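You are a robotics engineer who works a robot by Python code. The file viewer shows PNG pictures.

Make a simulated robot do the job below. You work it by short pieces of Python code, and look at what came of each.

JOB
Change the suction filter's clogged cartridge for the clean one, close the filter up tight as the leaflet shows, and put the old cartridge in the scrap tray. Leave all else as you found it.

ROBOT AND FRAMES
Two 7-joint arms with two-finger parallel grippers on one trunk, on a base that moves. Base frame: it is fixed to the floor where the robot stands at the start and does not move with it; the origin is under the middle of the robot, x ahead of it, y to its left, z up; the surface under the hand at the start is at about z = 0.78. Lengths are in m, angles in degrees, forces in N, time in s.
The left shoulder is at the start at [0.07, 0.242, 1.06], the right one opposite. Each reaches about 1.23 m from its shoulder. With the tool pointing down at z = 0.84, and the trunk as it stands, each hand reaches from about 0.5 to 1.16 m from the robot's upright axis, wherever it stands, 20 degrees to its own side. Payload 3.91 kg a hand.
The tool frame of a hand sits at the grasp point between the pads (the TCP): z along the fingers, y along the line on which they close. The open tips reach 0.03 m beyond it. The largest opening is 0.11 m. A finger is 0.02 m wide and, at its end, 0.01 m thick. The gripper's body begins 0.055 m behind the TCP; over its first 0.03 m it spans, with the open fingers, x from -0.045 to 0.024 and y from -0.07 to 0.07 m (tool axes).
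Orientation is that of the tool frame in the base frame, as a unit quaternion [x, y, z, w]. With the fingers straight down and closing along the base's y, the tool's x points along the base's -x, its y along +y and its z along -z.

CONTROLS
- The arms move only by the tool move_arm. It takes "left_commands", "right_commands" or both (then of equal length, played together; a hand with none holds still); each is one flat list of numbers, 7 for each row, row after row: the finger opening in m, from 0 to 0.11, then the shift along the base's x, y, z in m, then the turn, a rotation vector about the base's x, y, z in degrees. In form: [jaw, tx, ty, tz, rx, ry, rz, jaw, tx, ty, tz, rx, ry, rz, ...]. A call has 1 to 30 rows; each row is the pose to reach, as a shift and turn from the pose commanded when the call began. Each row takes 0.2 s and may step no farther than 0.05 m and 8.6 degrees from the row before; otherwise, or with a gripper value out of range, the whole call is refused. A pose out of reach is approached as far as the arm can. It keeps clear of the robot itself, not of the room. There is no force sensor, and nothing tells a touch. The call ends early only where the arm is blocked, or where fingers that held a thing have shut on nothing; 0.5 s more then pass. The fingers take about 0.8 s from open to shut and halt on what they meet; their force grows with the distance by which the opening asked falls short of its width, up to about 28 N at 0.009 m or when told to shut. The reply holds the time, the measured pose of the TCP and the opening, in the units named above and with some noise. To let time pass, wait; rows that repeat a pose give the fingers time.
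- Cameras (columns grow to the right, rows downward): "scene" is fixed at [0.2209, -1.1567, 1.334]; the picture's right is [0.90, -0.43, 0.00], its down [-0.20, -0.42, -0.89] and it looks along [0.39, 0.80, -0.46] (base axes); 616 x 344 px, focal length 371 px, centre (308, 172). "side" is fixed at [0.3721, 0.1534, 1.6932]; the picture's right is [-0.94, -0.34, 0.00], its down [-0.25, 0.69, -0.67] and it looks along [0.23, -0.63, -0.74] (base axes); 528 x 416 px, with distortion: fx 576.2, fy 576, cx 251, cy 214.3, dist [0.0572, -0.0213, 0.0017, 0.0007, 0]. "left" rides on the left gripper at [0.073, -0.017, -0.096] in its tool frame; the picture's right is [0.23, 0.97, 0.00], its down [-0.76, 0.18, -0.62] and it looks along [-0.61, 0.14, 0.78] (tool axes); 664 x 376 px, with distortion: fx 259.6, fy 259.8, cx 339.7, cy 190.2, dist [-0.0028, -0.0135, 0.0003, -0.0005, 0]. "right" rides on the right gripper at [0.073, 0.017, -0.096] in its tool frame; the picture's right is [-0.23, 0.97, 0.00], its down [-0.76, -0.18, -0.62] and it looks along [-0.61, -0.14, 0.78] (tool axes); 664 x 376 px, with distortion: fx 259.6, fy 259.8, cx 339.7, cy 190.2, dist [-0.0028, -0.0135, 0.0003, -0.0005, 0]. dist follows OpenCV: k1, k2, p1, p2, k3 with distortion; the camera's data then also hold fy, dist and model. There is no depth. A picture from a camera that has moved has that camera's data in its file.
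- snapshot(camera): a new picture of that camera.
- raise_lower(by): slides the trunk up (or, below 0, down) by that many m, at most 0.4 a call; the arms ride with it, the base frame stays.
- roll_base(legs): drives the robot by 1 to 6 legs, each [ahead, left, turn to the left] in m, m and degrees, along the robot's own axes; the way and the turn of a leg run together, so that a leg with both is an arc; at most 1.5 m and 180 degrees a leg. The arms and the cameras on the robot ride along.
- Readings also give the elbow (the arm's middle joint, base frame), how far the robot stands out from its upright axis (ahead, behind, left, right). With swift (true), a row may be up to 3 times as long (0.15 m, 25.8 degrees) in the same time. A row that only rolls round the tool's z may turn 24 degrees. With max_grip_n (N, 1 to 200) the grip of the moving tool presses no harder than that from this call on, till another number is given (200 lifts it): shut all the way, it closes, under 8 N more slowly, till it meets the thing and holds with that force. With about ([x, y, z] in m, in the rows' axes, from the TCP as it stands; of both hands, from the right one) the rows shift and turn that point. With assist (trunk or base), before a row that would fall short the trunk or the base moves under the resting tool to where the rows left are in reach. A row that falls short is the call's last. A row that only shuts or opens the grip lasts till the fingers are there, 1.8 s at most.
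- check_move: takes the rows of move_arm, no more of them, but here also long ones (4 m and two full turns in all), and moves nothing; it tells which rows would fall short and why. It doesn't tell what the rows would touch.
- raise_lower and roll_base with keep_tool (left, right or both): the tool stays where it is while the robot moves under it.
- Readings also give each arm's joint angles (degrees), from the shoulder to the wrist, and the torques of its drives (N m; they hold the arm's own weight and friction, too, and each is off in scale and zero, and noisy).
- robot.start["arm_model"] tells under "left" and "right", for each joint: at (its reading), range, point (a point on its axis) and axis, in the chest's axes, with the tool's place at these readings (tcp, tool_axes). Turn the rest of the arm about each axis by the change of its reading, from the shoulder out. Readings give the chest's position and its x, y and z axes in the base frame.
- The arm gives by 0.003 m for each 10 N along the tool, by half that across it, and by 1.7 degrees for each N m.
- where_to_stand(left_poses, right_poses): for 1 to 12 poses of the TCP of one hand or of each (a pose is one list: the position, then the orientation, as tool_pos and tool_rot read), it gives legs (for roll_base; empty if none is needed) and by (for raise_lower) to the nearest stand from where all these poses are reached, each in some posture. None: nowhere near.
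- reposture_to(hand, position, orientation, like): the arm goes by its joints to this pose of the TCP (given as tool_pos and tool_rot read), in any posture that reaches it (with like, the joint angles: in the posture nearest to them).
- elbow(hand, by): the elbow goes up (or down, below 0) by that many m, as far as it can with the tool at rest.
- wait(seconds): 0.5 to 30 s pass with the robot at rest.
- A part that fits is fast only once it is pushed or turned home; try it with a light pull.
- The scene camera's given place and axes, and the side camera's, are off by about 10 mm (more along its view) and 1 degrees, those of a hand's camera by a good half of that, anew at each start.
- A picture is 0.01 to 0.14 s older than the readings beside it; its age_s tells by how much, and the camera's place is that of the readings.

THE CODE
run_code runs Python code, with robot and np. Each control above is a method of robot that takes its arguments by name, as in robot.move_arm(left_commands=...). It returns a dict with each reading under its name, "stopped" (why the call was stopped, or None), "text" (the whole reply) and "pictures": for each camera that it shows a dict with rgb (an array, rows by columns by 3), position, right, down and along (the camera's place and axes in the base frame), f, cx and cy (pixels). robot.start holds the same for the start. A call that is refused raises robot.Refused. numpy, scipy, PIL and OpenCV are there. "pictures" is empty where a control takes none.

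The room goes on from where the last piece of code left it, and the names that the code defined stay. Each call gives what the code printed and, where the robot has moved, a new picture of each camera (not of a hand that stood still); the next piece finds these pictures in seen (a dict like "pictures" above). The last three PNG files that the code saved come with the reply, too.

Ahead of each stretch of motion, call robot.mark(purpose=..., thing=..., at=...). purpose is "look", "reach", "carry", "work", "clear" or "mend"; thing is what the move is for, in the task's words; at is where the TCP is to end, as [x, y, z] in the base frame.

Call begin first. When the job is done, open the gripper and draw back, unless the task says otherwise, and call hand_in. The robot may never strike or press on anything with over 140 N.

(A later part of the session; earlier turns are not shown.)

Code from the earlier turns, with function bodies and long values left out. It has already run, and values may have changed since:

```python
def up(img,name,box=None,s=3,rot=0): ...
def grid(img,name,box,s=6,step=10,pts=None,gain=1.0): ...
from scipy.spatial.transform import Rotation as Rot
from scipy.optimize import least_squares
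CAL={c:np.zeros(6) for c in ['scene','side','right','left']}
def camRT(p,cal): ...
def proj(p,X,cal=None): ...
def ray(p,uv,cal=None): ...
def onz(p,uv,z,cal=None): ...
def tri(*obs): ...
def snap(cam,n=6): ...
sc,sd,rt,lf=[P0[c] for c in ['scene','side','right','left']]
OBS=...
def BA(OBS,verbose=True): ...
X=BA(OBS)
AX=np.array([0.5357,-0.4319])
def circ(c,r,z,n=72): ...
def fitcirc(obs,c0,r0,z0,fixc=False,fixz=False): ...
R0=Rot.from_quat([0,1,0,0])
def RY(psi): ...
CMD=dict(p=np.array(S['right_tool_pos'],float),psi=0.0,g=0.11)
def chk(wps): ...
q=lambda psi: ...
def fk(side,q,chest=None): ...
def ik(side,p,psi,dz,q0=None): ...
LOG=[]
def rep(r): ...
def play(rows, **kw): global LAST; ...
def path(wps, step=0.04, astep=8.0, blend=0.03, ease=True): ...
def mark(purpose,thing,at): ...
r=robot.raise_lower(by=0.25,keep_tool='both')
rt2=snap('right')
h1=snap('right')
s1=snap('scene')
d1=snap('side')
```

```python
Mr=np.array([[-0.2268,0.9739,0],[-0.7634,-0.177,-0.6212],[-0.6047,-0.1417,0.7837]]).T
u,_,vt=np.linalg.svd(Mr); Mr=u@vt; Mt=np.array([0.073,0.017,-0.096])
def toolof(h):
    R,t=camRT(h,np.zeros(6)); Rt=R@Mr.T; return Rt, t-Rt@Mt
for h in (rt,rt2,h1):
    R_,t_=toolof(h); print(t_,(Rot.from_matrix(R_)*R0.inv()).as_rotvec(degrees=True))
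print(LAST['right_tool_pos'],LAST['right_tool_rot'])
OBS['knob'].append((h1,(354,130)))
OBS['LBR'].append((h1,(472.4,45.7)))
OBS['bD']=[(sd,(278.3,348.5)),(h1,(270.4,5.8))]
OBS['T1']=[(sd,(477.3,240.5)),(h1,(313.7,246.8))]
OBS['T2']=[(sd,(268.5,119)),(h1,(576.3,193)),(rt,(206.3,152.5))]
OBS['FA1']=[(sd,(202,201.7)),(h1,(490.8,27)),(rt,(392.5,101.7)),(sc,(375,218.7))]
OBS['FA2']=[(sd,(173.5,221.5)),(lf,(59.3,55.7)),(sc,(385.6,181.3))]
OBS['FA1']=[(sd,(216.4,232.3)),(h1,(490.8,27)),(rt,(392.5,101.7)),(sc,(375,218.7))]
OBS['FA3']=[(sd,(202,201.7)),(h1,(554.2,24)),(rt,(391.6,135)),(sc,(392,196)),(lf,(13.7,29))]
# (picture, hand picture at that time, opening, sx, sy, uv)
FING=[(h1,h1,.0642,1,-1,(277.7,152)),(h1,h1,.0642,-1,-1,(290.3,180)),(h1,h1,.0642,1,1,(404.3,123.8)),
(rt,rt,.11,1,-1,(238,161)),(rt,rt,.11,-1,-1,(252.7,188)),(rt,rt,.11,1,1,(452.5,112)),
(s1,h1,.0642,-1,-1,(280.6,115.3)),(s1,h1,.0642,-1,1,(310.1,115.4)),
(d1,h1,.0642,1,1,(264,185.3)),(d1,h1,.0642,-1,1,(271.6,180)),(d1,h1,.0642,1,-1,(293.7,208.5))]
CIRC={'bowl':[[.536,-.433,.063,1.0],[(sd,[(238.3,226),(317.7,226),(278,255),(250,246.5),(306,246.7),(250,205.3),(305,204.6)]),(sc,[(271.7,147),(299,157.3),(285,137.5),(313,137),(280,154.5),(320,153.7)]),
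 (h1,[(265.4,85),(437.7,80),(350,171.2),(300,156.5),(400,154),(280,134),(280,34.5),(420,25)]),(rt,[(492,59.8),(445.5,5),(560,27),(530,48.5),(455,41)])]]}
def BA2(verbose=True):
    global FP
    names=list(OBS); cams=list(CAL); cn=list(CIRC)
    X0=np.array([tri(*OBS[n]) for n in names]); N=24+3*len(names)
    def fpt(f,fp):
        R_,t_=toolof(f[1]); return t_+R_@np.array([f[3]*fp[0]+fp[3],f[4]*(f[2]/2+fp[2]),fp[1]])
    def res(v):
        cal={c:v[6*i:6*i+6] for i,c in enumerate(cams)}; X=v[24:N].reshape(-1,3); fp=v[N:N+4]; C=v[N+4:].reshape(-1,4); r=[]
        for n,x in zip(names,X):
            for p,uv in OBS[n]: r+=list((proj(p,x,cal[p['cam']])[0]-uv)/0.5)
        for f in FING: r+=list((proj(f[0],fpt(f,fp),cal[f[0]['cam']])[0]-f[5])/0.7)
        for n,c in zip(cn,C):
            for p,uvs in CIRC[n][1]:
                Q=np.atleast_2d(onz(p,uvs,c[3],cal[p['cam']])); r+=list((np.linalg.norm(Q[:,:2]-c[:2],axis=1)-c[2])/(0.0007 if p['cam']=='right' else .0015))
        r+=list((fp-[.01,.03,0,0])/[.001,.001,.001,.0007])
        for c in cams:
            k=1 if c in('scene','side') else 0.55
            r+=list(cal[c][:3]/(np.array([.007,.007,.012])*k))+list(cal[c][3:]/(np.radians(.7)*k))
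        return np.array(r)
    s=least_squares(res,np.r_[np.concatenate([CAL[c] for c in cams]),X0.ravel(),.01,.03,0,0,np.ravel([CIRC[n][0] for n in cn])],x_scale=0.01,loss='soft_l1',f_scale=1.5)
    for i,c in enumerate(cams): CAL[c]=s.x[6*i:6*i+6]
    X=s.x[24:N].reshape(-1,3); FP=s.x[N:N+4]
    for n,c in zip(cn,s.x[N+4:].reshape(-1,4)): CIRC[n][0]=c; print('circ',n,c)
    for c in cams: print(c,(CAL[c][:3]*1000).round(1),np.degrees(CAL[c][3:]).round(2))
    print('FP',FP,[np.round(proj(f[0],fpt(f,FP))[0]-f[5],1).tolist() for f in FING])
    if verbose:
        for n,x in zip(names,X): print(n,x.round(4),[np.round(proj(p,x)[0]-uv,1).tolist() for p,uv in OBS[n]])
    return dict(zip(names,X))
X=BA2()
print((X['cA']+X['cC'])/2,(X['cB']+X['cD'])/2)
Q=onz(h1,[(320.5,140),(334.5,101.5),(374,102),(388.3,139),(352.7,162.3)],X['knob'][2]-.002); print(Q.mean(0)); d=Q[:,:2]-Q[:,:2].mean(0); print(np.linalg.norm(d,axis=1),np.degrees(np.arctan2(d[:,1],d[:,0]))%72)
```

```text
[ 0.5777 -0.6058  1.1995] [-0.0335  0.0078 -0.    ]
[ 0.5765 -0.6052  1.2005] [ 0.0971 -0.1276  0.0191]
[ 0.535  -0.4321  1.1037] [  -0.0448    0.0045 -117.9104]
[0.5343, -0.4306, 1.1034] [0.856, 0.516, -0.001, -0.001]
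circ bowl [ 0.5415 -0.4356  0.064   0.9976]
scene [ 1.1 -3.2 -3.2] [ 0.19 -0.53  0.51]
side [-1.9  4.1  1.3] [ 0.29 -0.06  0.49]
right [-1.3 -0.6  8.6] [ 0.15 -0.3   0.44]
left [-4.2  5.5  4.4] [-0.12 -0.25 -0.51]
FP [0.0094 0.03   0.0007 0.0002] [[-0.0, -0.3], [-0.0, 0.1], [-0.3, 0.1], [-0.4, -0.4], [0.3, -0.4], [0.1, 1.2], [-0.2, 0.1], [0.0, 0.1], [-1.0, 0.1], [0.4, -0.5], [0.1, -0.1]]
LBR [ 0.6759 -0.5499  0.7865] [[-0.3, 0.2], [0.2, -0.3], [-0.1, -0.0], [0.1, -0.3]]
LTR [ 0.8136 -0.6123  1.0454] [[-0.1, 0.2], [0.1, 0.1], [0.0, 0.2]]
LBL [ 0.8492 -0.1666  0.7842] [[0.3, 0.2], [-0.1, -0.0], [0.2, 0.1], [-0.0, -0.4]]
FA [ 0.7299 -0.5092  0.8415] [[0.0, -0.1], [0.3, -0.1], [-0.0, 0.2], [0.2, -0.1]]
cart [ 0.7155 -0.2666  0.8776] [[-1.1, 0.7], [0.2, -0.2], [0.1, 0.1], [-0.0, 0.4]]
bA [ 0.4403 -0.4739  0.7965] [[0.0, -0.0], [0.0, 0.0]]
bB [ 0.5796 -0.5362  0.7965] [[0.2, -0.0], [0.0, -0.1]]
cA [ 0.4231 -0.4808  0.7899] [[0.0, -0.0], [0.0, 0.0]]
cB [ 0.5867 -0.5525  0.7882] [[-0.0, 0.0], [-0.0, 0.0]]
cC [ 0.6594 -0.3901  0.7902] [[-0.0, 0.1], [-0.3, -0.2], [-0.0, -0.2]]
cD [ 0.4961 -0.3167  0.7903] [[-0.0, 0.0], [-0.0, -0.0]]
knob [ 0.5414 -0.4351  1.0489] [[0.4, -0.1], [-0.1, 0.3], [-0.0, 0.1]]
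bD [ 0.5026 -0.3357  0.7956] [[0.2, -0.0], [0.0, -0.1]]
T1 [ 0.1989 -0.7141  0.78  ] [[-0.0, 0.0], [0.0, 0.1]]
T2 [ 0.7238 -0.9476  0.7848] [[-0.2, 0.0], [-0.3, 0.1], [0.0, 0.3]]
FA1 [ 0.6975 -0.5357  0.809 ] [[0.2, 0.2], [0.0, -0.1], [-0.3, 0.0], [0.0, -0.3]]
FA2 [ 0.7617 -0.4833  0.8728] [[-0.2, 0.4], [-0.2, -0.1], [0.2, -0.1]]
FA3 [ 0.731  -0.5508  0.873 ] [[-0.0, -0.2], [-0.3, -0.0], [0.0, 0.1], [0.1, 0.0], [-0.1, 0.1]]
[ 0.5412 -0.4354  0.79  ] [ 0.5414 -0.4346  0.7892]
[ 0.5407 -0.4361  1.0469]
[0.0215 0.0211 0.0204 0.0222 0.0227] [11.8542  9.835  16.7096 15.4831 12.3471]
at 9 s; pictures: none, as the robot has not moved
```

```python
AX=np.array([0.5413,-0.4353])
def ytool(psi): a=np.radians(psi); return np.array([-np.sin(a),np.cos(a)])
def xtool(psi): a=np.radians(psi); return np.array([-np.cos(a),-np.sin(a)])
p=AX-0.0017*ytool(-113)
mark('reach','star knob of the suction filter',(*p,1.054))
play(path([(0.065,*p,1.054,-113)],step=.02))
h2=snap('right'); print(toolof(h2)[1])
grid(h2['rgb'],'a.png',(250,70,450,230),6,pts=proj(h2,np.vstack([circ(AX,.064,.9976),circ(AX,.0215,1.047),np.array(list(X.values()))])),gain=1.6)
```

```text
t 10.5 stop None cmd [ 0.5397 -0.4346  1.054 ] -113.0 err mm [-2.8  1.7  3.2] rot err [ 0.13  0.22 -0.16] grip 0.0642 
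   q [112.4, 82.2, -121.3, 131.1, 86.1, -81.1, 161.6] tq [24.21, -10.4, 13.89, 1.44, 0.13, -0.24, -0.02]
[ 0.5393 -0.4356  1.0573]
at 10 s; pictures: scene, right, side, a.png
```

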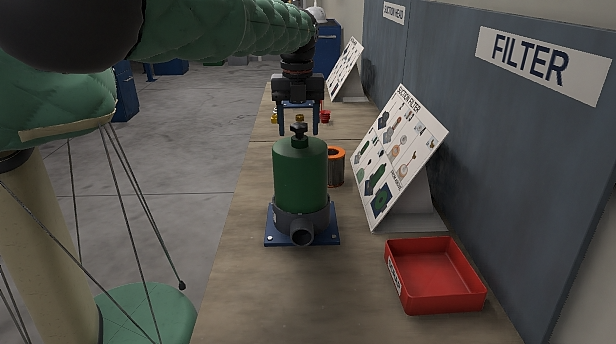

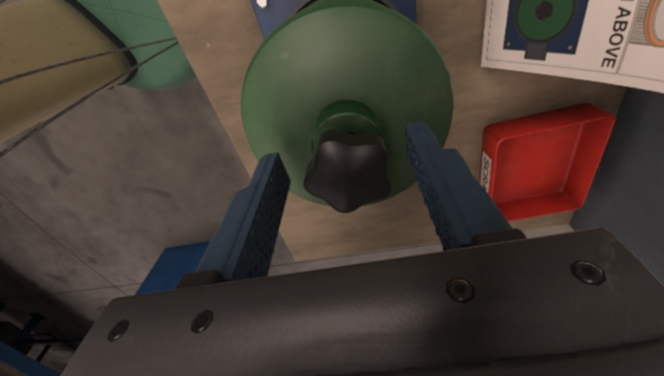

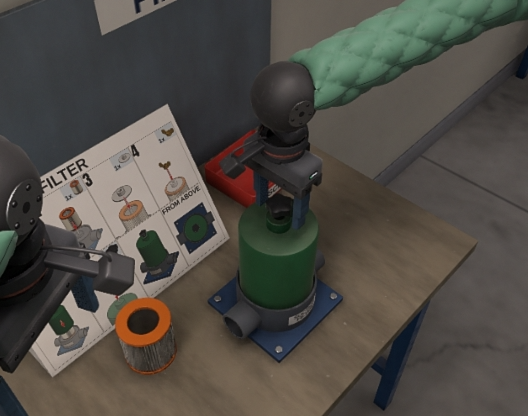

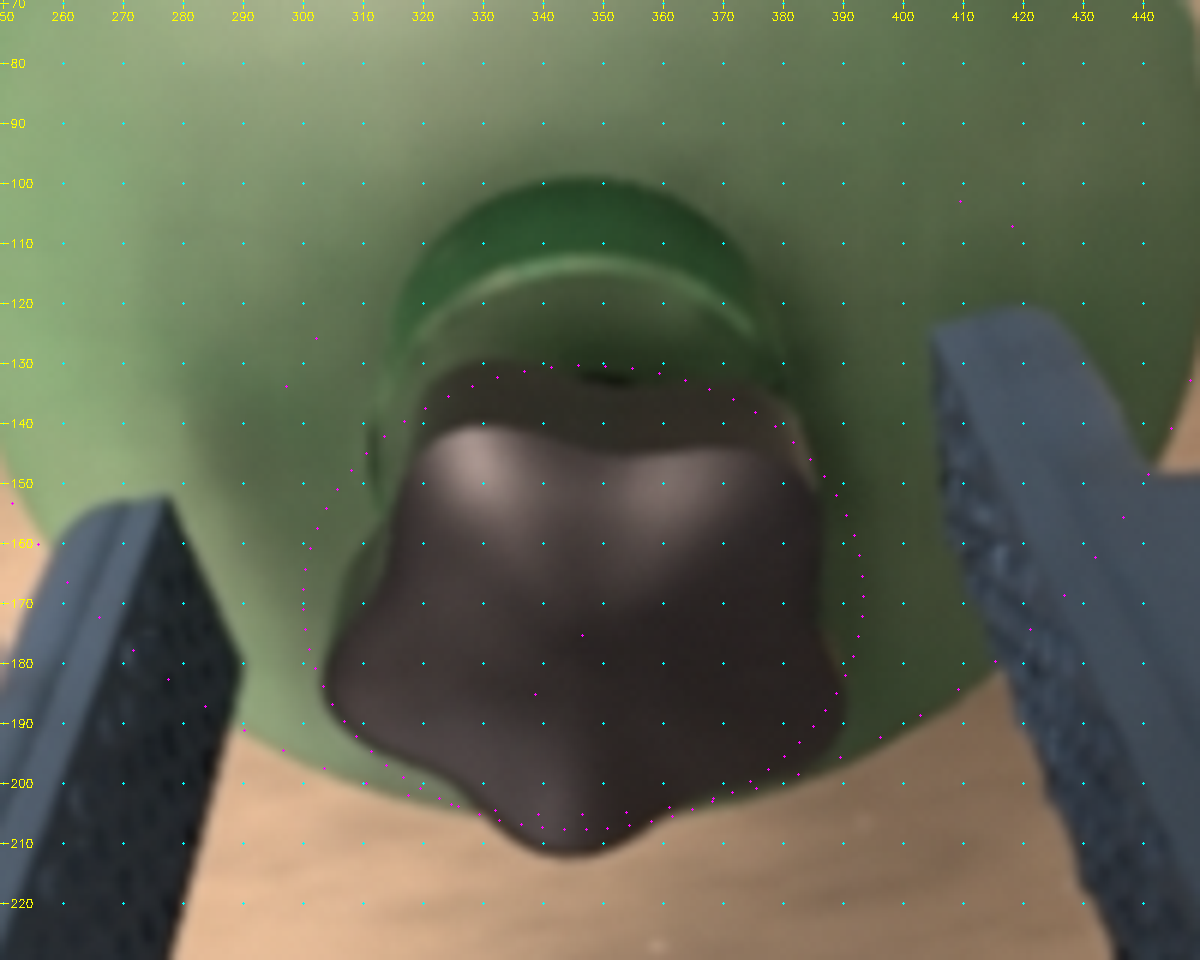

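```python
def grip(g,**kw): return play([(g,*CMD['p'],CMD['psi'])],**kw)
def screw(dpsi,dz,off=(0,0),ax=None,astep=18,first=(6,12),**kw):
    # off: TCP offset from the axis, in tool x,y
    sg=np.sign(dpsi); a=list(np.cumsum([f for f in first])); a=[x for x in a if x<abs(dpsi)]
    a0=a[-1] if a else 0; n=int(np.ceil((abs(dpsi)-a0)/astep)); a+=list(np.linspace(a0,abs(dpsi),n+1)[1:])
    if ax is None: ax=CMD['p'][:2]-off[0]*xtool(CMD['psi'])-off[1]*ytool(CMD['psi'])
    rows=[]
    for x in a:
        ps=CMD['psi']+sg*x; rows.append((CMD['g'],*(ax+off[0]*xtool(ps)+off[1]*ytool(ps)),CMD['p'][2]+dz*x/abs(dpsi),ps))
    try: return play(rows,**kw)
    except robot.Refused as e:
        print('as plain rows refused:',e); return play(rows,swift=True,**kw)
grip(0.0)
h3=snap('right'); print(toolof(h3)[1])
mark('work','star knob: unscrew',(*AX,1.056))
screw(324,0.002,off=(0,-0.0017))
h4=snap('right'); s4=snap('scene'); print(toolof(h4)[1])
grid(h3['rgb'],'a.png',(250,70,450,230),5,gain=1.6)
grid(h4['rgb'],'b.png',(220,0,480,230),5,pts=proj(h4,np.vstack([circ(AX,.064,.9976),circ(AX,.0195,1.018),np.array(list(X.values()))])),gain=1.6)
grid(s4['rgb'],'c.png',(270,100,330,155),16,step=5,gain=1.6)
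```

```text
t 11.3 stop None cmd [ 0.5397 -0.4346  1.054 ] -113.0 err mm [ 0.4 -1.7  2.9] rot err [0.1  0.06 0.16] grip 0.04 
   q [112.4, 82.3, -121.1, 131.2, 85.9, -81.2, 161.3] tq [21.42, -10.53, 12.67, 5.83, 1.98, -0.24, 0.23]
[ 0.5416 -0.4353  1.0576]
t 15.6 stop None cmd [ 0.5404 -0.4338  1.056 ] 211.0 err mm [-0.  -1.4  2.1] rot err [ 0.25 -0.05  0.1 ] grip 0.04 
   q [114.2, 82.0, -123.0, 131.1, 86.1, -80.9, -162.7] tq [22.58, -13.5, 14.03, 5.22, 1.44, 0.55, 0.07]
[ 0.54   -0.4356  1.0588]
at 16 s; pictures: scene, right, side, a.png, b.png, c.png
```

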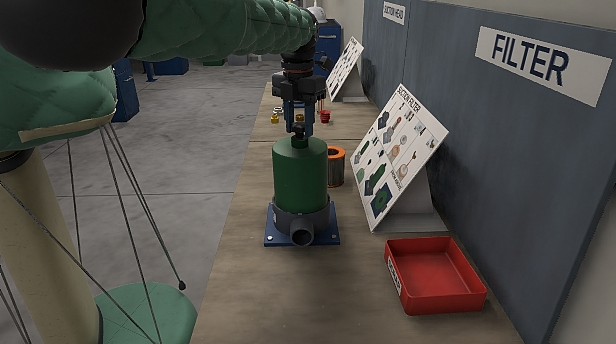

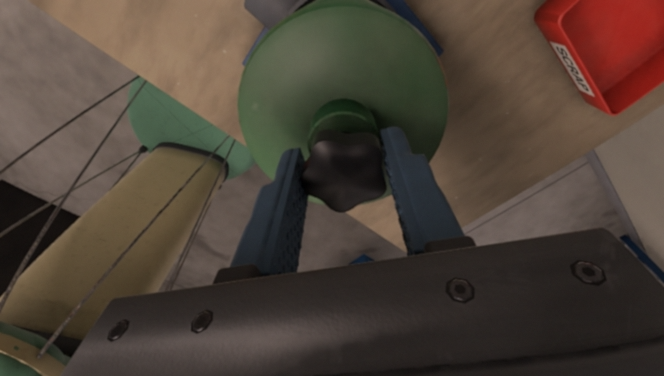

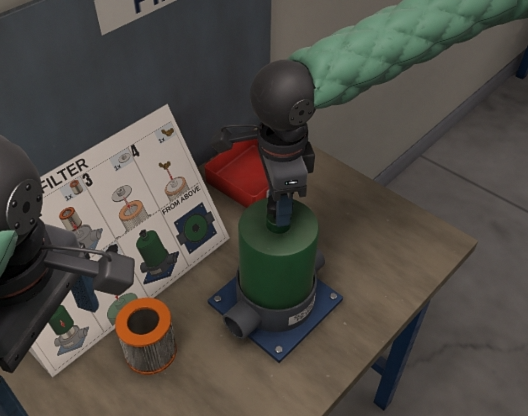

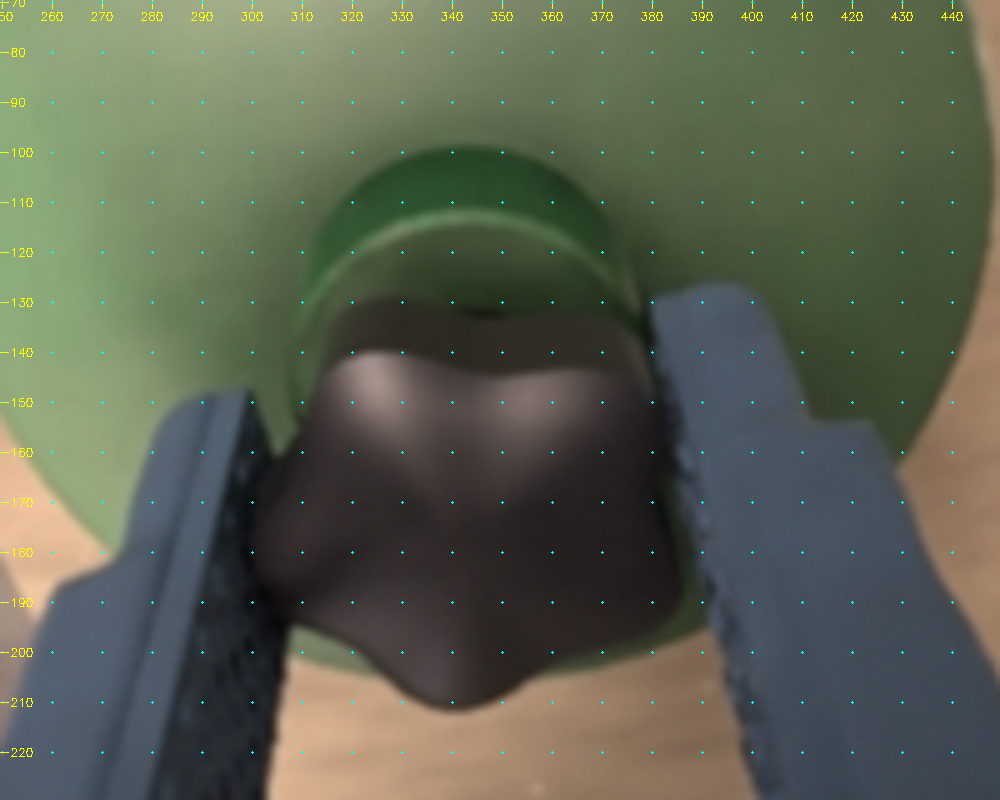

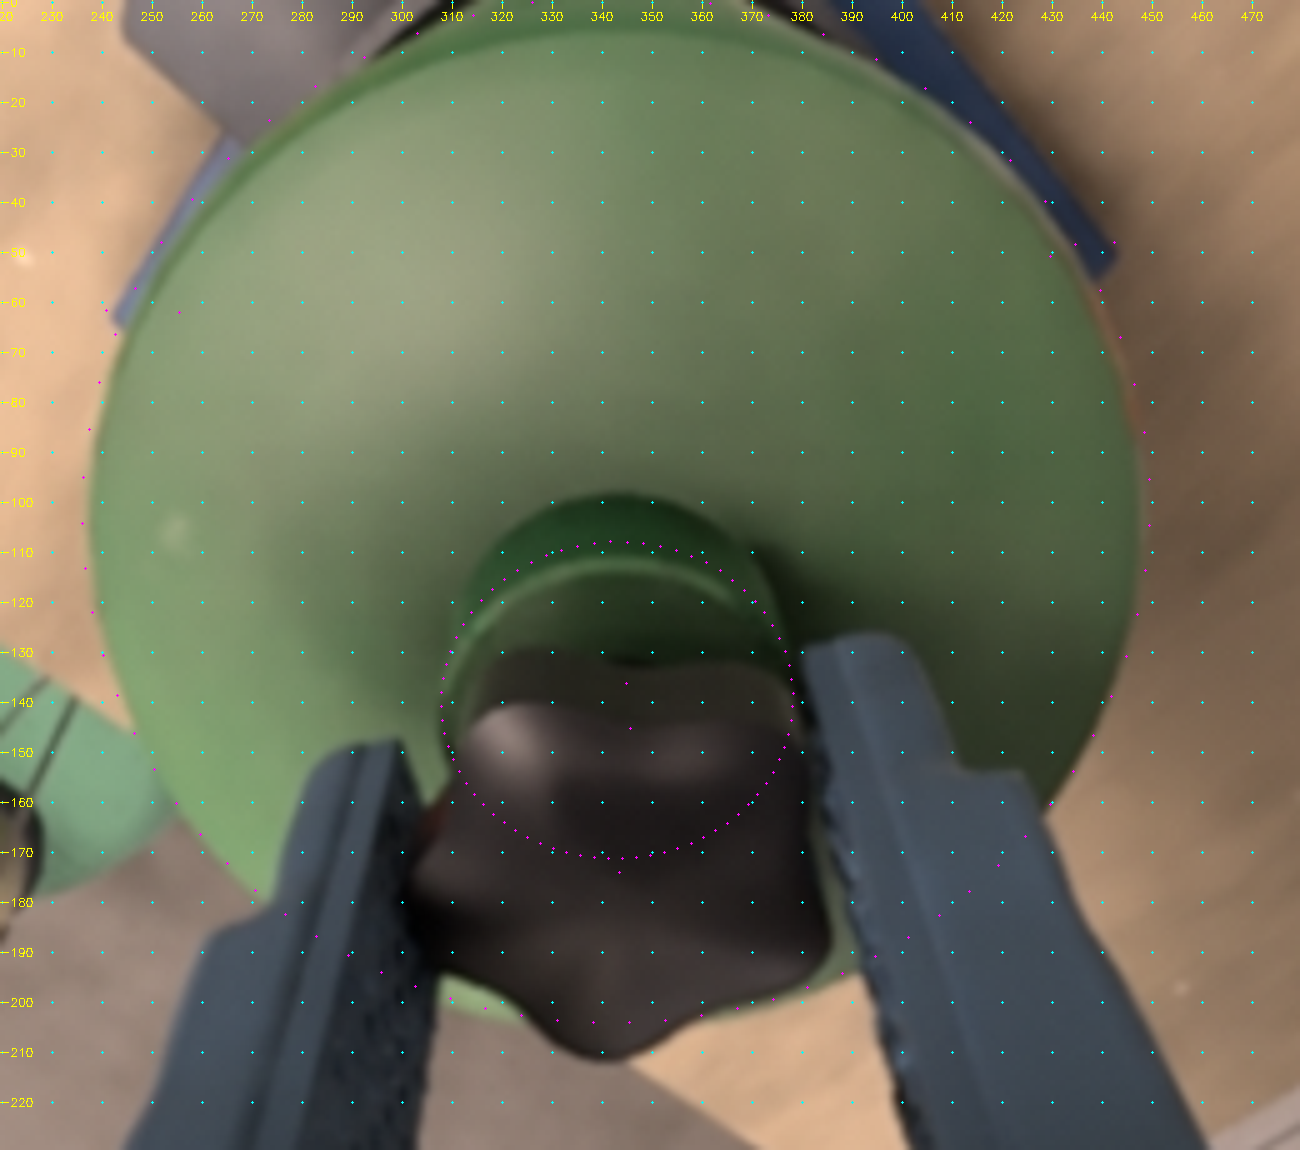

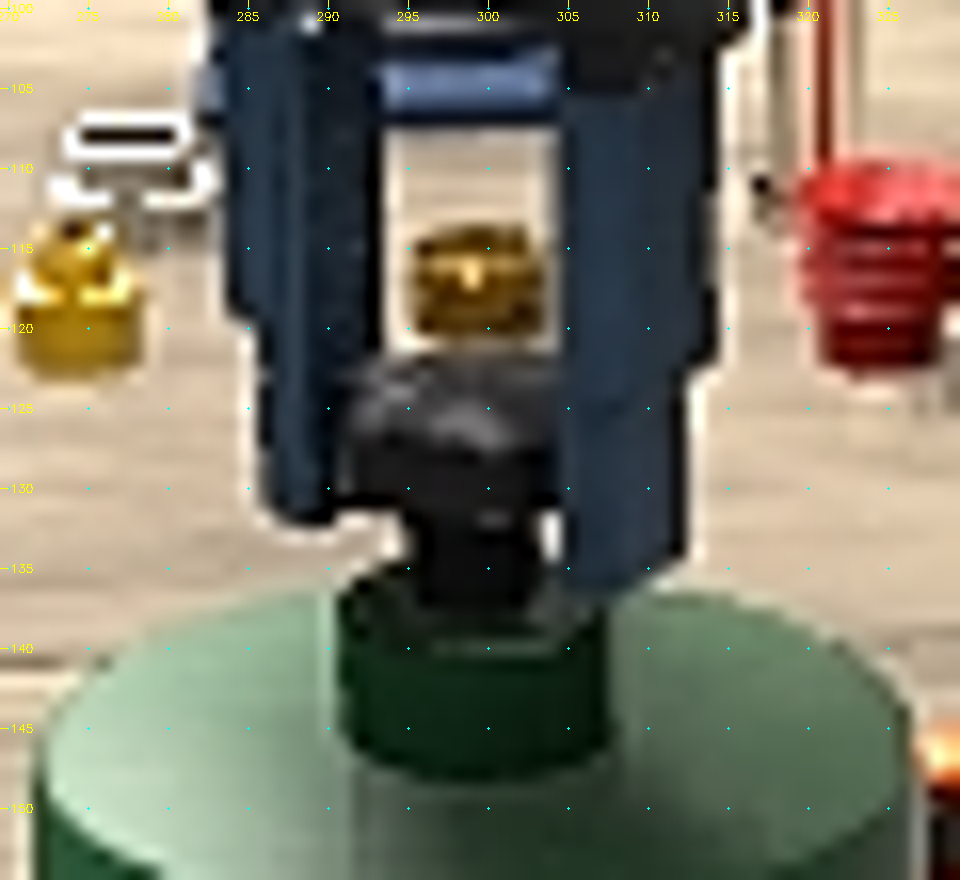

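```python
def turnrows(g,p0,p1,a0,a1,amax=23.5):
    n=int(np.ceil(abs(a1-a0)/amax)); p0=np.array(p0);p1=np.array(p1)
    return [(g,*(p0+(p1-p0)*t),a0+(a1-a0)*t) for t in np.linspace(0,1,n+1)[1:]]
def restroke(gopen,xy,z0,z1,a0,a1,gshut=0.0,amax=23.5,**kw):
    rows=[(gopen,*CMD['p'],CMD['psi'])]+turnrows(gopen,CMD['p'],(*xy,z0),CMD['psi'],a0)+[(gshut,*xy,z0,a0)]+turnrows(gshut,(*xy,z0),(*xy,z1),a0,a1,amax)
    return play(rows,**kw)
def prof(h,u0,u1,v0,v1,ch=1): return h['rgb'][v0:v1,u0:u1,ch].mean(1)
def edge(h,u0,u1,v0,v1,sign,ch=1):
    d=sign*np.diff(prof(h,u0,u1,v0,v1,ch)); i=int(np.argmax(d[1:-1]))+1
    return v0+i+.5+0.5*(d[i-1]-d[i+1])/(d[i-1]-2*d[i]+d[i+1])
def bossedges(h): return round(edge(h,338,348,88,104,-1),2),round(edge(h,338,348,102,118,1),2),round(edge(h,337,345,205,220,1),2)
print(bossedges(h3),bossedges(h4))
mark('work','star knob: unscrew',(*AX,1.058))
restroke(0.056,AX,1.054,1.058,-113,211)
h5=snap('right'); print(toolof(h5)[1],bossedges(h5))
grid(h5['rgb'],'a.png',(250,70,450,230),5,gain=1.6)
```

```text
(np.float64(98.78), np.float64(111.44), np.float64(211.77)) (np.float64(98.29), np.float64(110.9), np.float64(211.84))
t 23.0 stop None cmd [ 0.5413 -0.4353  1.058 ] 211.0 err mm [-0.7  1.7  0. ] rot err [0.33 0.09 0.1 ] grip 0.0402 
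   q [114.4, 82.1, -123.2, 131.1, 86.3, -80.8, -162.7] tq [29.04, -11.99, 17.89, 0.85, 0.11, -0.82, 0.21]
[ 0.5408 -0.4361  1.0572] (np.float64(99.73), np.float64(112.53), np.float64(209.35))
at 23 s; pictures: scene, side, a.png
```

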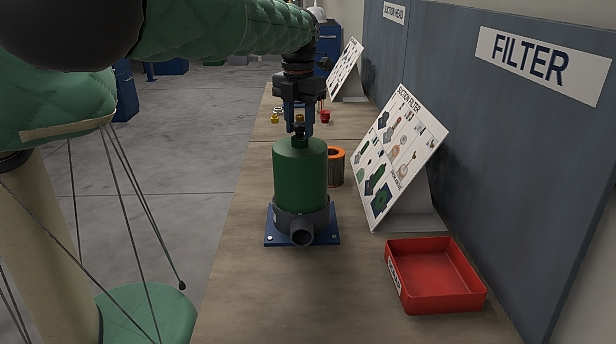

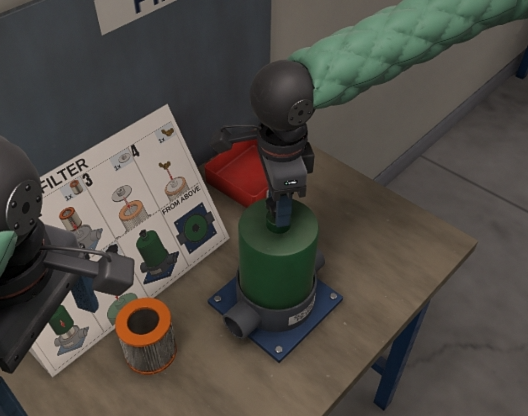

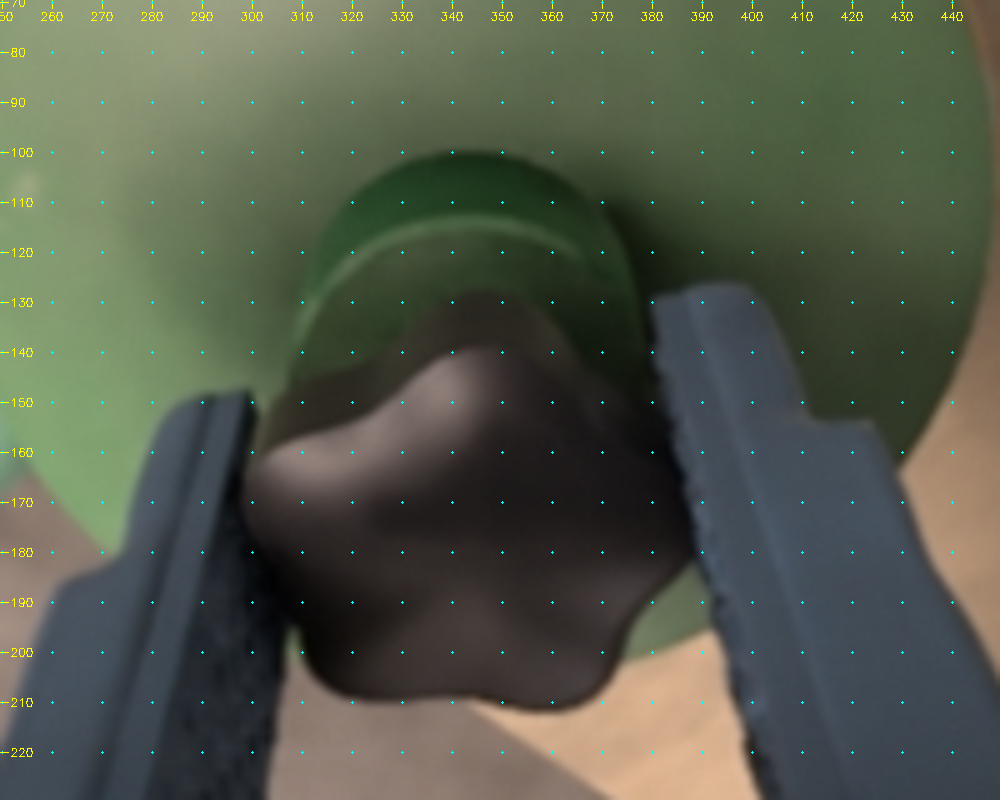

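```python
def restroke2(gopen,xy,z0,z1,a0,a1,gshut=0.0,amax=23.5,**kw):
    play([(gopen,*CMD['p'],CMD['psi'])]+turnrows(gopen,CMD['p'],(*xy,z0),CMD['psi'],a0)+[(gshut,*xy,z0,a0)],**kw)
    a=snap('right',4); print(toolof(a)[1])
    play(turnrows(gshut,(*xy,z0),(*xy,z1),a0,a1,amax))
    b=snap('right',4); print(toolof(b)[1]); return a,b
h6,h7=restroke2(0.056,AX,1.056,1.060,-113,211)
print(bossedges(h6),bossedges(h7))
grid(h6['rgb'],'a.png',(250,70,450,230),5,gain=1.6)
grid(h7['rgb'],'b.png',(250,70,450,230),5,gain=1.6)
s7=snap('scene');grid(s7['rgb'],'c.png',(270,100,330,155),16,step=5,gain=1.6)
```

```text
t 27.6 stop None cmd [ 0.5413 -0.4353  1.056 ] -113.0 err mm [-0.6 -0.5  3.3] rot err [ 0.1   0.06 -0.1 ] grip 0.0401 
   q [110.6, 82.3, -119.2, 130.9, 86.0, -81.4, 161.3] tq [25.03, -10.19, 14.24, 1.38, -0.13, 0.31, 0.14]
[ 0.5402 -0.4363  1.0589]
t 31.0 stop None cmd [ 0.5413 -0.4353  1.06  ] 211.0 err mm [-1.2 -0.1 -0.4] rot err [0.22 0.06 0.07] grip 0.0401 
   q [113.4, 82.1, -121.9, 131.2, 86.2, -81.3, -162.6] tq [28.01, -13.56, 17.94, 3.18, 0.68, 0.49, -0.14]
[ 0.5405 -0.4359  1.0598]
(np.float64(97.58), np.float64(110.15), np.float64(212.27)) (np.float64(97.09), np.float64(109.3), np.float64(212.29))
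at 31 s; pictures: scene, side, a.png, b.png, c.png
```

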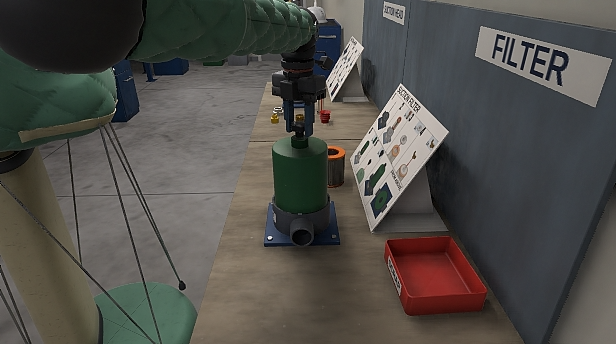

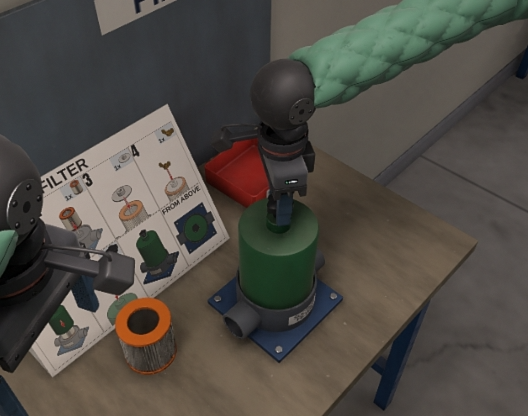

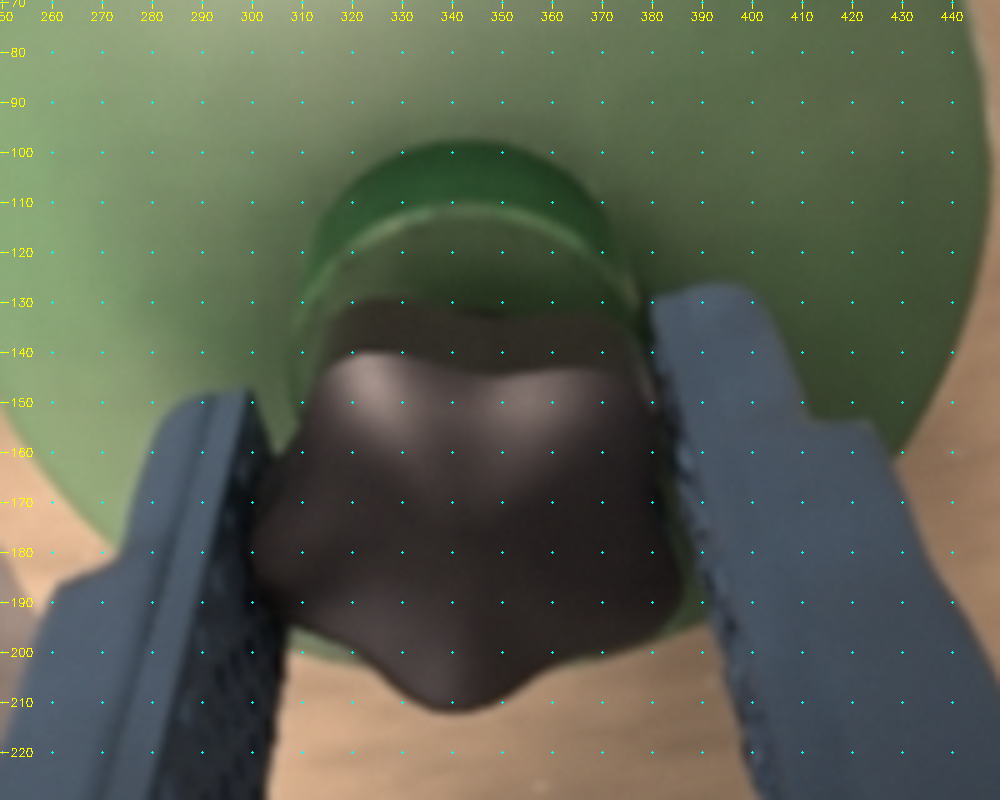

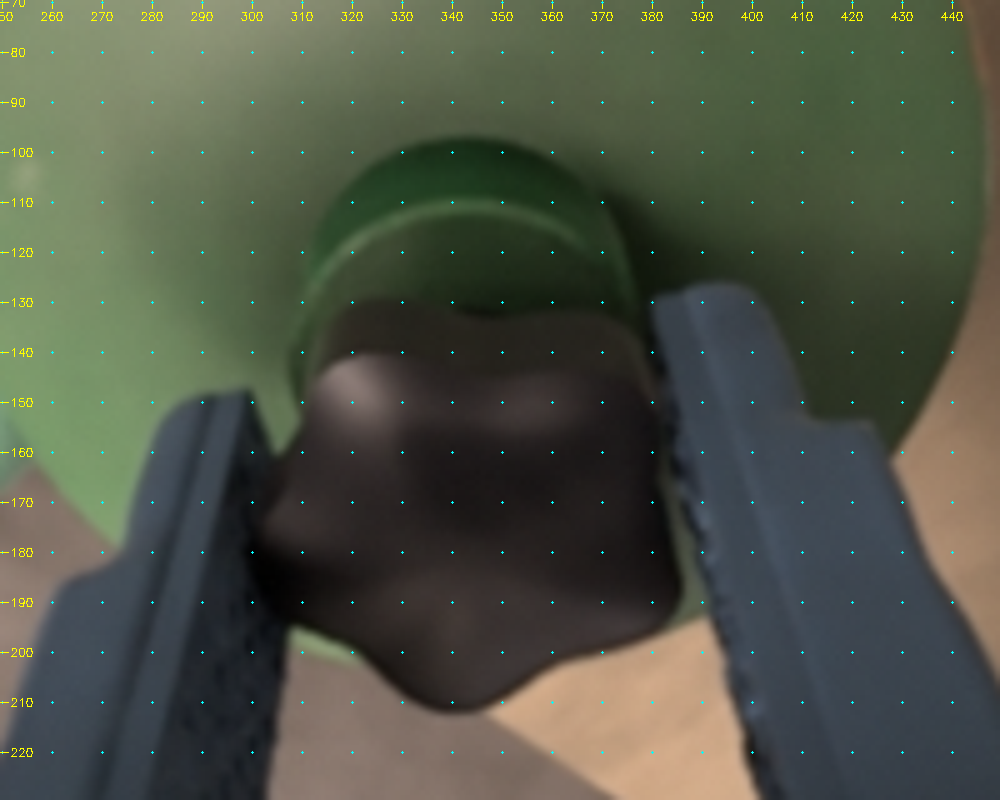

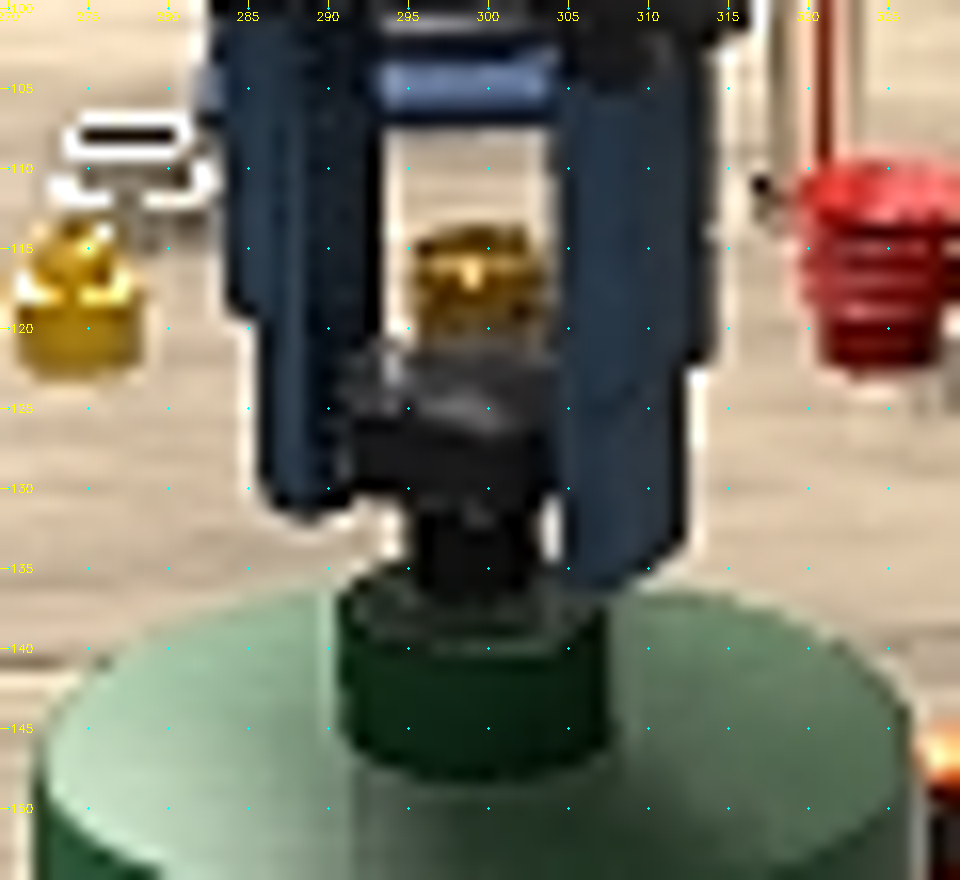

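```python
NK=3; z0=1.057
for i in range(3):
    a,b=restroke2(0.056,AX,z0,z0+0.0045,-113,211); NK+=1; z0+=0.001
    ea,eb=bossedges(a),bossedges(b); print(NK,np.array(ea),np.array(eb),'rise',toolof(b)[1][2]-toolof(a)[1][2])
    if ea[1]-eb[1]>1.6 or toolof(b)[1][2]-toolof(a)[1][2]>0.0028: break
grid(b['rgb'],'b.png',(250,70,450,230),5,gain=1.6)
s7=snap('scene');grid(s7['rgb'],'c.png',(270,100,330,155),16,step=5,gain=1.6)
```

```text
t 35.5 stop None cmd [ 0.5413 -0.4353  1.057 ] -113.0 err mm [-0.7  2.   3.3] rot err [ 0.13  0.22 -0.1 ] grip 0.0401 
   q [110.5, 82.3, -118.8, 131.0, 86.2, -81.7, 161.5] tq [23.81, -8.88, 14.1, 2.05, 0.34, -0.95, 0.09]
[ 0.541  -0.4345  1.0592]
t 38.8 stop None cmd [ 0.5413 -0.4353  1.0615] 211.0 err mm [-0.5  1.2 -1. ] rot err [ 0.25 -0.05  0.21] grip 0.0401 
   q [113.6, 82.3, -121.9, 131.2, 86.4, -81.2, -162.9] tq [26.64, -10.12, 16.29, 3.24, 0.86, -1.18, -0.09]
[ 0.5406 -0.4351  1.0599]
4 [ 99.2  111.69 208.14] [ 98.77 111.11 208.13] rise 0.0007131661051631433
t 43.4 stop None cmd [ 0.5413 -0.4353  1.058 ] -113.0 err mm [0.  0.6 1.8] rot err [ 0.13  0.22 -0.1 ] grip 0.0401 
   q [112.9, 82.1, -121.4, 131.0, 86.4, -81.3, 161.5] tq [23.94, -10.65, 13.77, 2.72, 0.66, 0.06, 0.13]
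[ 0.5394 -0.4361  1.0603]
t 46.8 stop None cmd [ 0.5413 -0.4353  1.0625] 211.0 err mm [-0.9  1.5  2.8] rot err [-0.22 -0.06  0.21] grip 0.0401 
   q [114.9, 82.0, -122.6, 131.2, 86.8, -81.8, -162.7] tq [23.46, -12.01, 13.71, 1.5, 0.22, -0.38, 0.09]
[ 0.5404 -0.4341  1.0657]
5 [ 97.89 110.32 213.61] [ 94.57 106.32 213.68] rise 0.00540335149970117
at 47 s; pictures: scene, right, side, b.png, c.png
```

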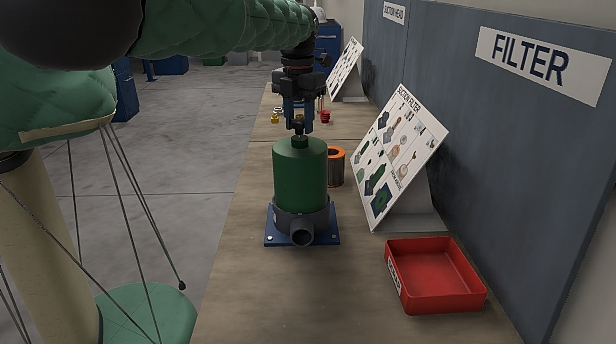

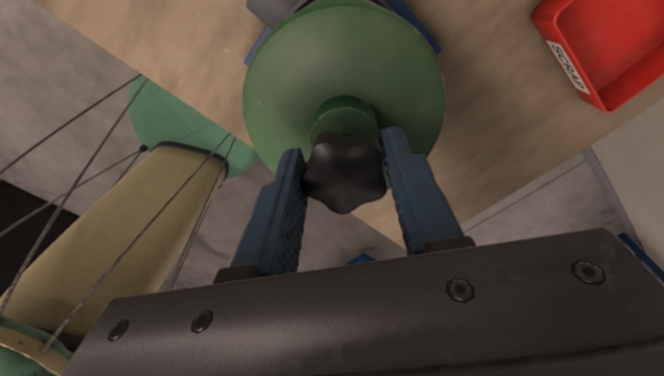

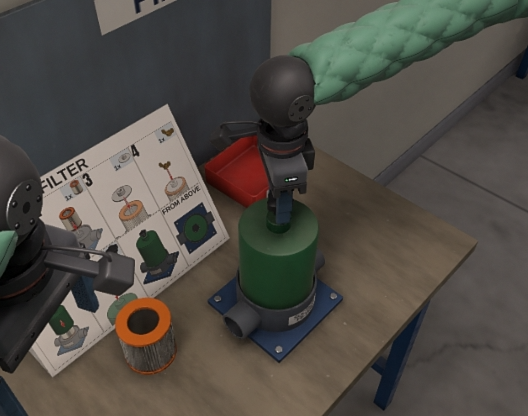

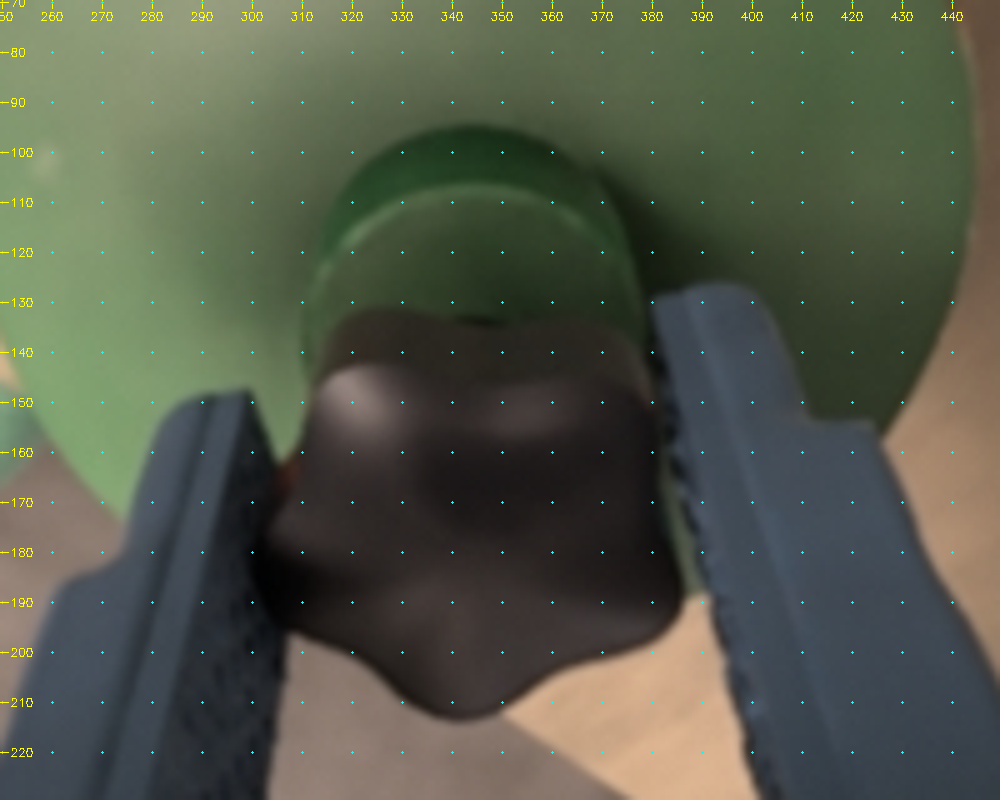

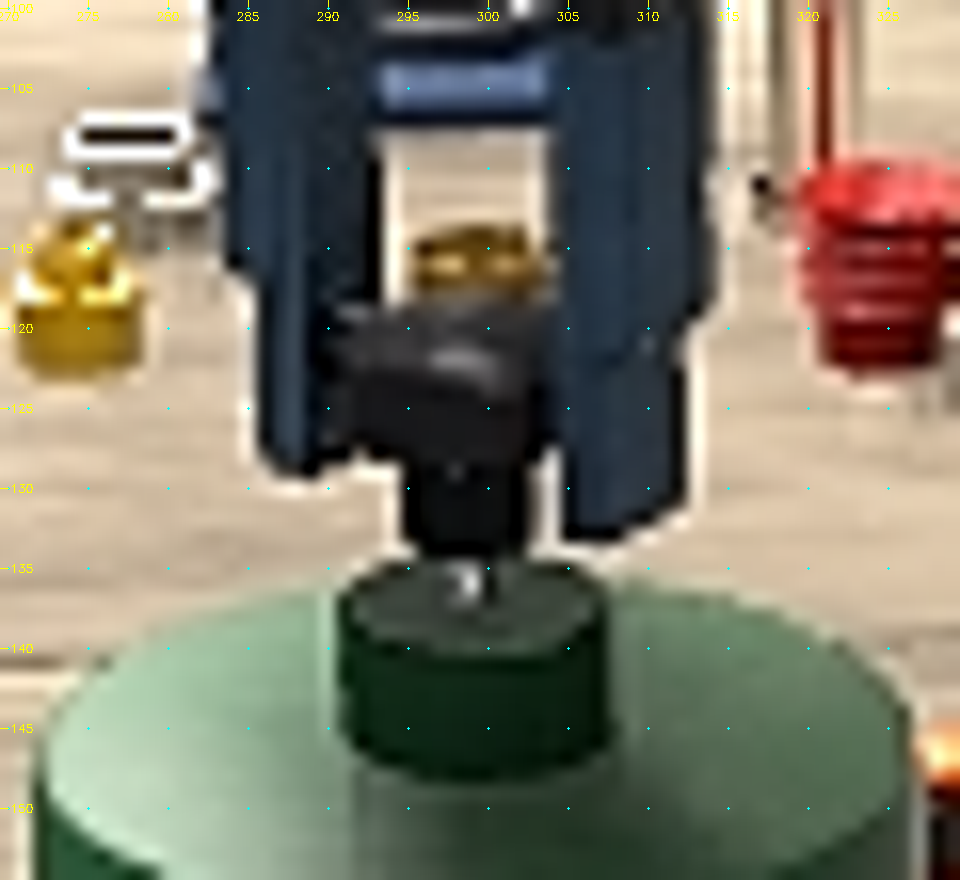

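```python
hK=b
CIRC['bosstop']=[[.5413,-.4353,.0195,1.019],[(sd,[(266,216.5),(290.7,216.5),(278.3,225)]),(sc,[(290.7,137.5),(307.5,137.5),(299,140.7)]),(h1,[(353,82.3),(335,89),(370,87.5),(324.3,108)]),(h2,[(347,112.3),(325,119.5),(370,120),(311.5,143)])]]
OBS['cD'].append((h4,(442.8,50.3))); OBS['cC'].append((h4,(241.8,63.5)))
print(proj(h4,np.array([X['cA'],X['cB'],X['cC'],X['cD']])))
OBS['cD'].pop(); OBS['cC'].pop()
def T(d,s): return np.array([0.199,-0.714])+d*np.array([.915,-.404])+s*np.array([.404,.915])
PK,PW,PP,PB=T(.11,.07),T(.11,.155),T(.10,.24),T(.30,.10); print(PK,PW,PP,PB)
chk([((*AX,1.10),211),((*PK,1.0),130),((*PK,0.815),120),((*PK,0.9),120),((*PW,0.81),120),((*PP,0.81),90),((*PP,1.1),60),((*AX,1.27),40),((*PB,1.25),0),((*PB,.96),0)])
```

```text
[[345.5626 145.1077]
 [442.3026  47.9195]
 [333.5628 -87.1045]
 [240.7213  61.5002]]
[ 0.3279 -0.6944] [ 0.3623 -0.6166] [ 0.3875 -0.5348] [ 0.5139 -0.7437]
every row is in reach
at 47 s; pictures: scene, side
```

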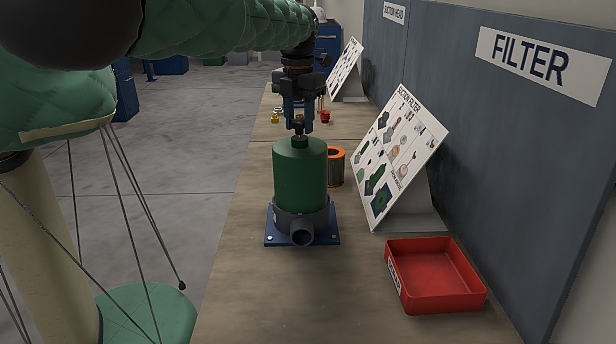

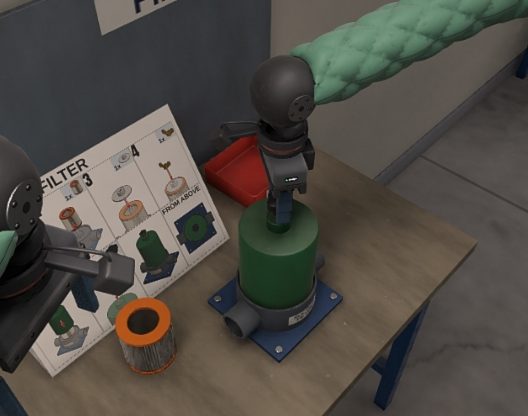

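```python
OBS['cB'].append((h4,(442.8,50.3))); OBS['cD'].append((h4,(241.8,63.5)))
def BA3(verbose=True):
    global FP
    names=list(OBS); cams=list(CAL); cn=list(CIRC)
    hp=[]
    for p in [p for n in names for p,_ in OBS[n]]+[p for n in cn for p,_ in CIRC[n][1]]:
        if p['cam']=='right' and id(p) not in hp: hp.append(id(p))
    X0=np.array([tri(*OBS[n]) for n in names]); N=24+3*len(names); M=N+4+4*len(cn)
    def fpt(f,fp):
        R_,t_=toolof(f[1]); return t_+R_@np.array([f[3]*fp[0]+fp[3],f[4]*(f[2]/2+fp[2]),fp[1]])
    def res(v):
        cal={c:v[6*i:6*i+6] for i,c in enumerate(cams)}; X=v[24:N].reshape(-1,3); fp=v[N:N+4]; C=v[N+4:M].reshape(-1,4); D=v[M:].reshape(-1,6); r=[]
        def cf(p): return cal[p['cam']]+(D[hp.index(id(p))] if id(p) in hp else 0)
        for n,x in zip(names,X):
            for p,uv in OBS[n]: r+=list((proj(p,x,cf(p))[0]-uv)/0.5)
        for f in FING: r+=list((proj(f[0],fpt(f,fp),cal[f[0]['cam']])[0]-f[5])/0.7)
        for n,c in zip(cn,C):
            for p,uvs in CIRC[n][1]:
                Q=np.atleast_2d(onz(p,uvs,c[3],cf(p))); r+=list((np.linalg.norm(Q[:,:2]-c[:2],axis=1)-c[2])/(0.0007 if p['cam']=='right' else .0015))
        r+=list((fp-[.01,.03,0,0])/[.001,.001,.001,.0007])+list((D/([.0006]*3+[.0025]*3)).ravel())
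        for c in cams:
            k=1 if c in('scene','side') else 0.55
            r+=list(cal[c][:3]/(np.array([.007,.007,.012])*k))+list(cal[c][3:]/(np.radians(.7)*k))
        return np.array(r)
    s=least_squares(res,np.r_[np.concatenate([CAL[c] for c in cams]),X0.ravel(),.01,.03,0,0,np.ravel([CIRC[n][0] for n in cn]),np.zeros(6*len(hp))],x_scale=0.01,loss='soft_l1',f_scale=1.5,max_nfev=12)
    for i,c in enumerate(cams): CAL[c]=s.x[6*i:6*i+6]
    X=s.x[24:N].reshape(-1,3); FP=s.x[N:N+4]
    for n,c in zip(cn,s.x[N+4:M].reshape(-1,4)): CIRC[n][0]=c; print('circ',n,c)
    for c in cams: print(c,(CAL[c][:3]*1000).round(1),np.degrees(CAL[c][3:]).round(2))
    print('FP',FP,'cost',s.cost)
    if verbose:
        for n,x in zip(names,X): print(n,x.round(4))
    return dict(zip(names,X))
X=BA3()
mark('carry','star knob: set aside on the bench',(*PK,0.816))
play(path([(0,*AX,1.115,208),(0,*(AX+0.55*(PK-AX)),1.09,175),(0,*PK,0.93,130),(0,*PK,0.826,125)],step=.045,blend=.06))
h8=snap('right');s8=snap('scene');d8=snap('side'); t8=toolof(h8)[1]; print(t8)
pts=np.vstack([circ(t8,.0095,t8[2]-.0385,24),circ(t8,.0095,.78,24)])
for n,p in (('a.png',s8),('b.png',d8)):
    u,v=proj(p,t8-[0,0,.03])[0].astype(int); grid(p['rgb'],n,(u-30,v-30,u+30,v+25),16,step=5,pts=proj(p,pts),gain=1.8)
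```

```text
circ bowl [ 0.5413 -0.4357  0.0638  0.9978]
circ bosstop [ 0.5411 -0.436   0.0193  1.0187]
scene [ 2.  -3.5 -1.6] [ 0.19 -0.6   0.54]
side [-1.9  3.5  3.4] [ 0.26 -0.05  0.45]
right [-1.3 -0.5  8.6] [ 0.23 -0.34  0.43]
left [-4.8  4.7  4.5] [-0.09 -0.24 -0.54]
FP [0.0094 0.0299 0.0007 0.0003] cost 27.07639783130725
LBR [ 0.6754 -0.5497  0.787 ]
LTR [ 0.8131 -0.6119  1.0455]
LBL [ 0.8479 -0.167   0.7851]
FA [ 0.7293 -0.509   0.8419]
cart [ 0.7146 -0.2667  0.8783]
bA [ 0.4403 -0.4738  0.7973]
bB [ 0.5791 -0.5361  0.7974]
cA [ 0.4231 -0.4807  0.7907]
cB [ 0.5859 -0.5527  0.7897]
cC [ 0.6587 -0.3901  0.7909]
cD [ 0.4957 -0.3173  0.791 ]
knob [ 0.5413 -0.4353  1.0491]
bD [ 0.5025 -0.3358  0.7965]
T1 [ 0.1996 -0.7133  0.7809]
T2 [ 0.7238 -0.9481  0.7837]
FA1 [ 0.697  -0.5355  0.8095]
FA2 [ 0.761  -0.4832  0.8732]
FA3 [ 0.7304 -0.5505  0.8733]
t 50.0 stop None cmd [ 0.3279 -0.6944  0.826 ] 125.0 err mm [-1.3  0.8  1.1] rot err [ 0.1  -0.05  0.23] grip 0.0401 
   q [117.3, 123.1, -139.0, 119.7, 63.9, -75.8, -119.0] tq [-9.78, -14.33, 13.03, 6.54, 0.32, -0.51, -0.05]
[ 0.3267 -0.6944  0.8278]
at 50 s; pictures: scene, right, side, a.png, b.png
```

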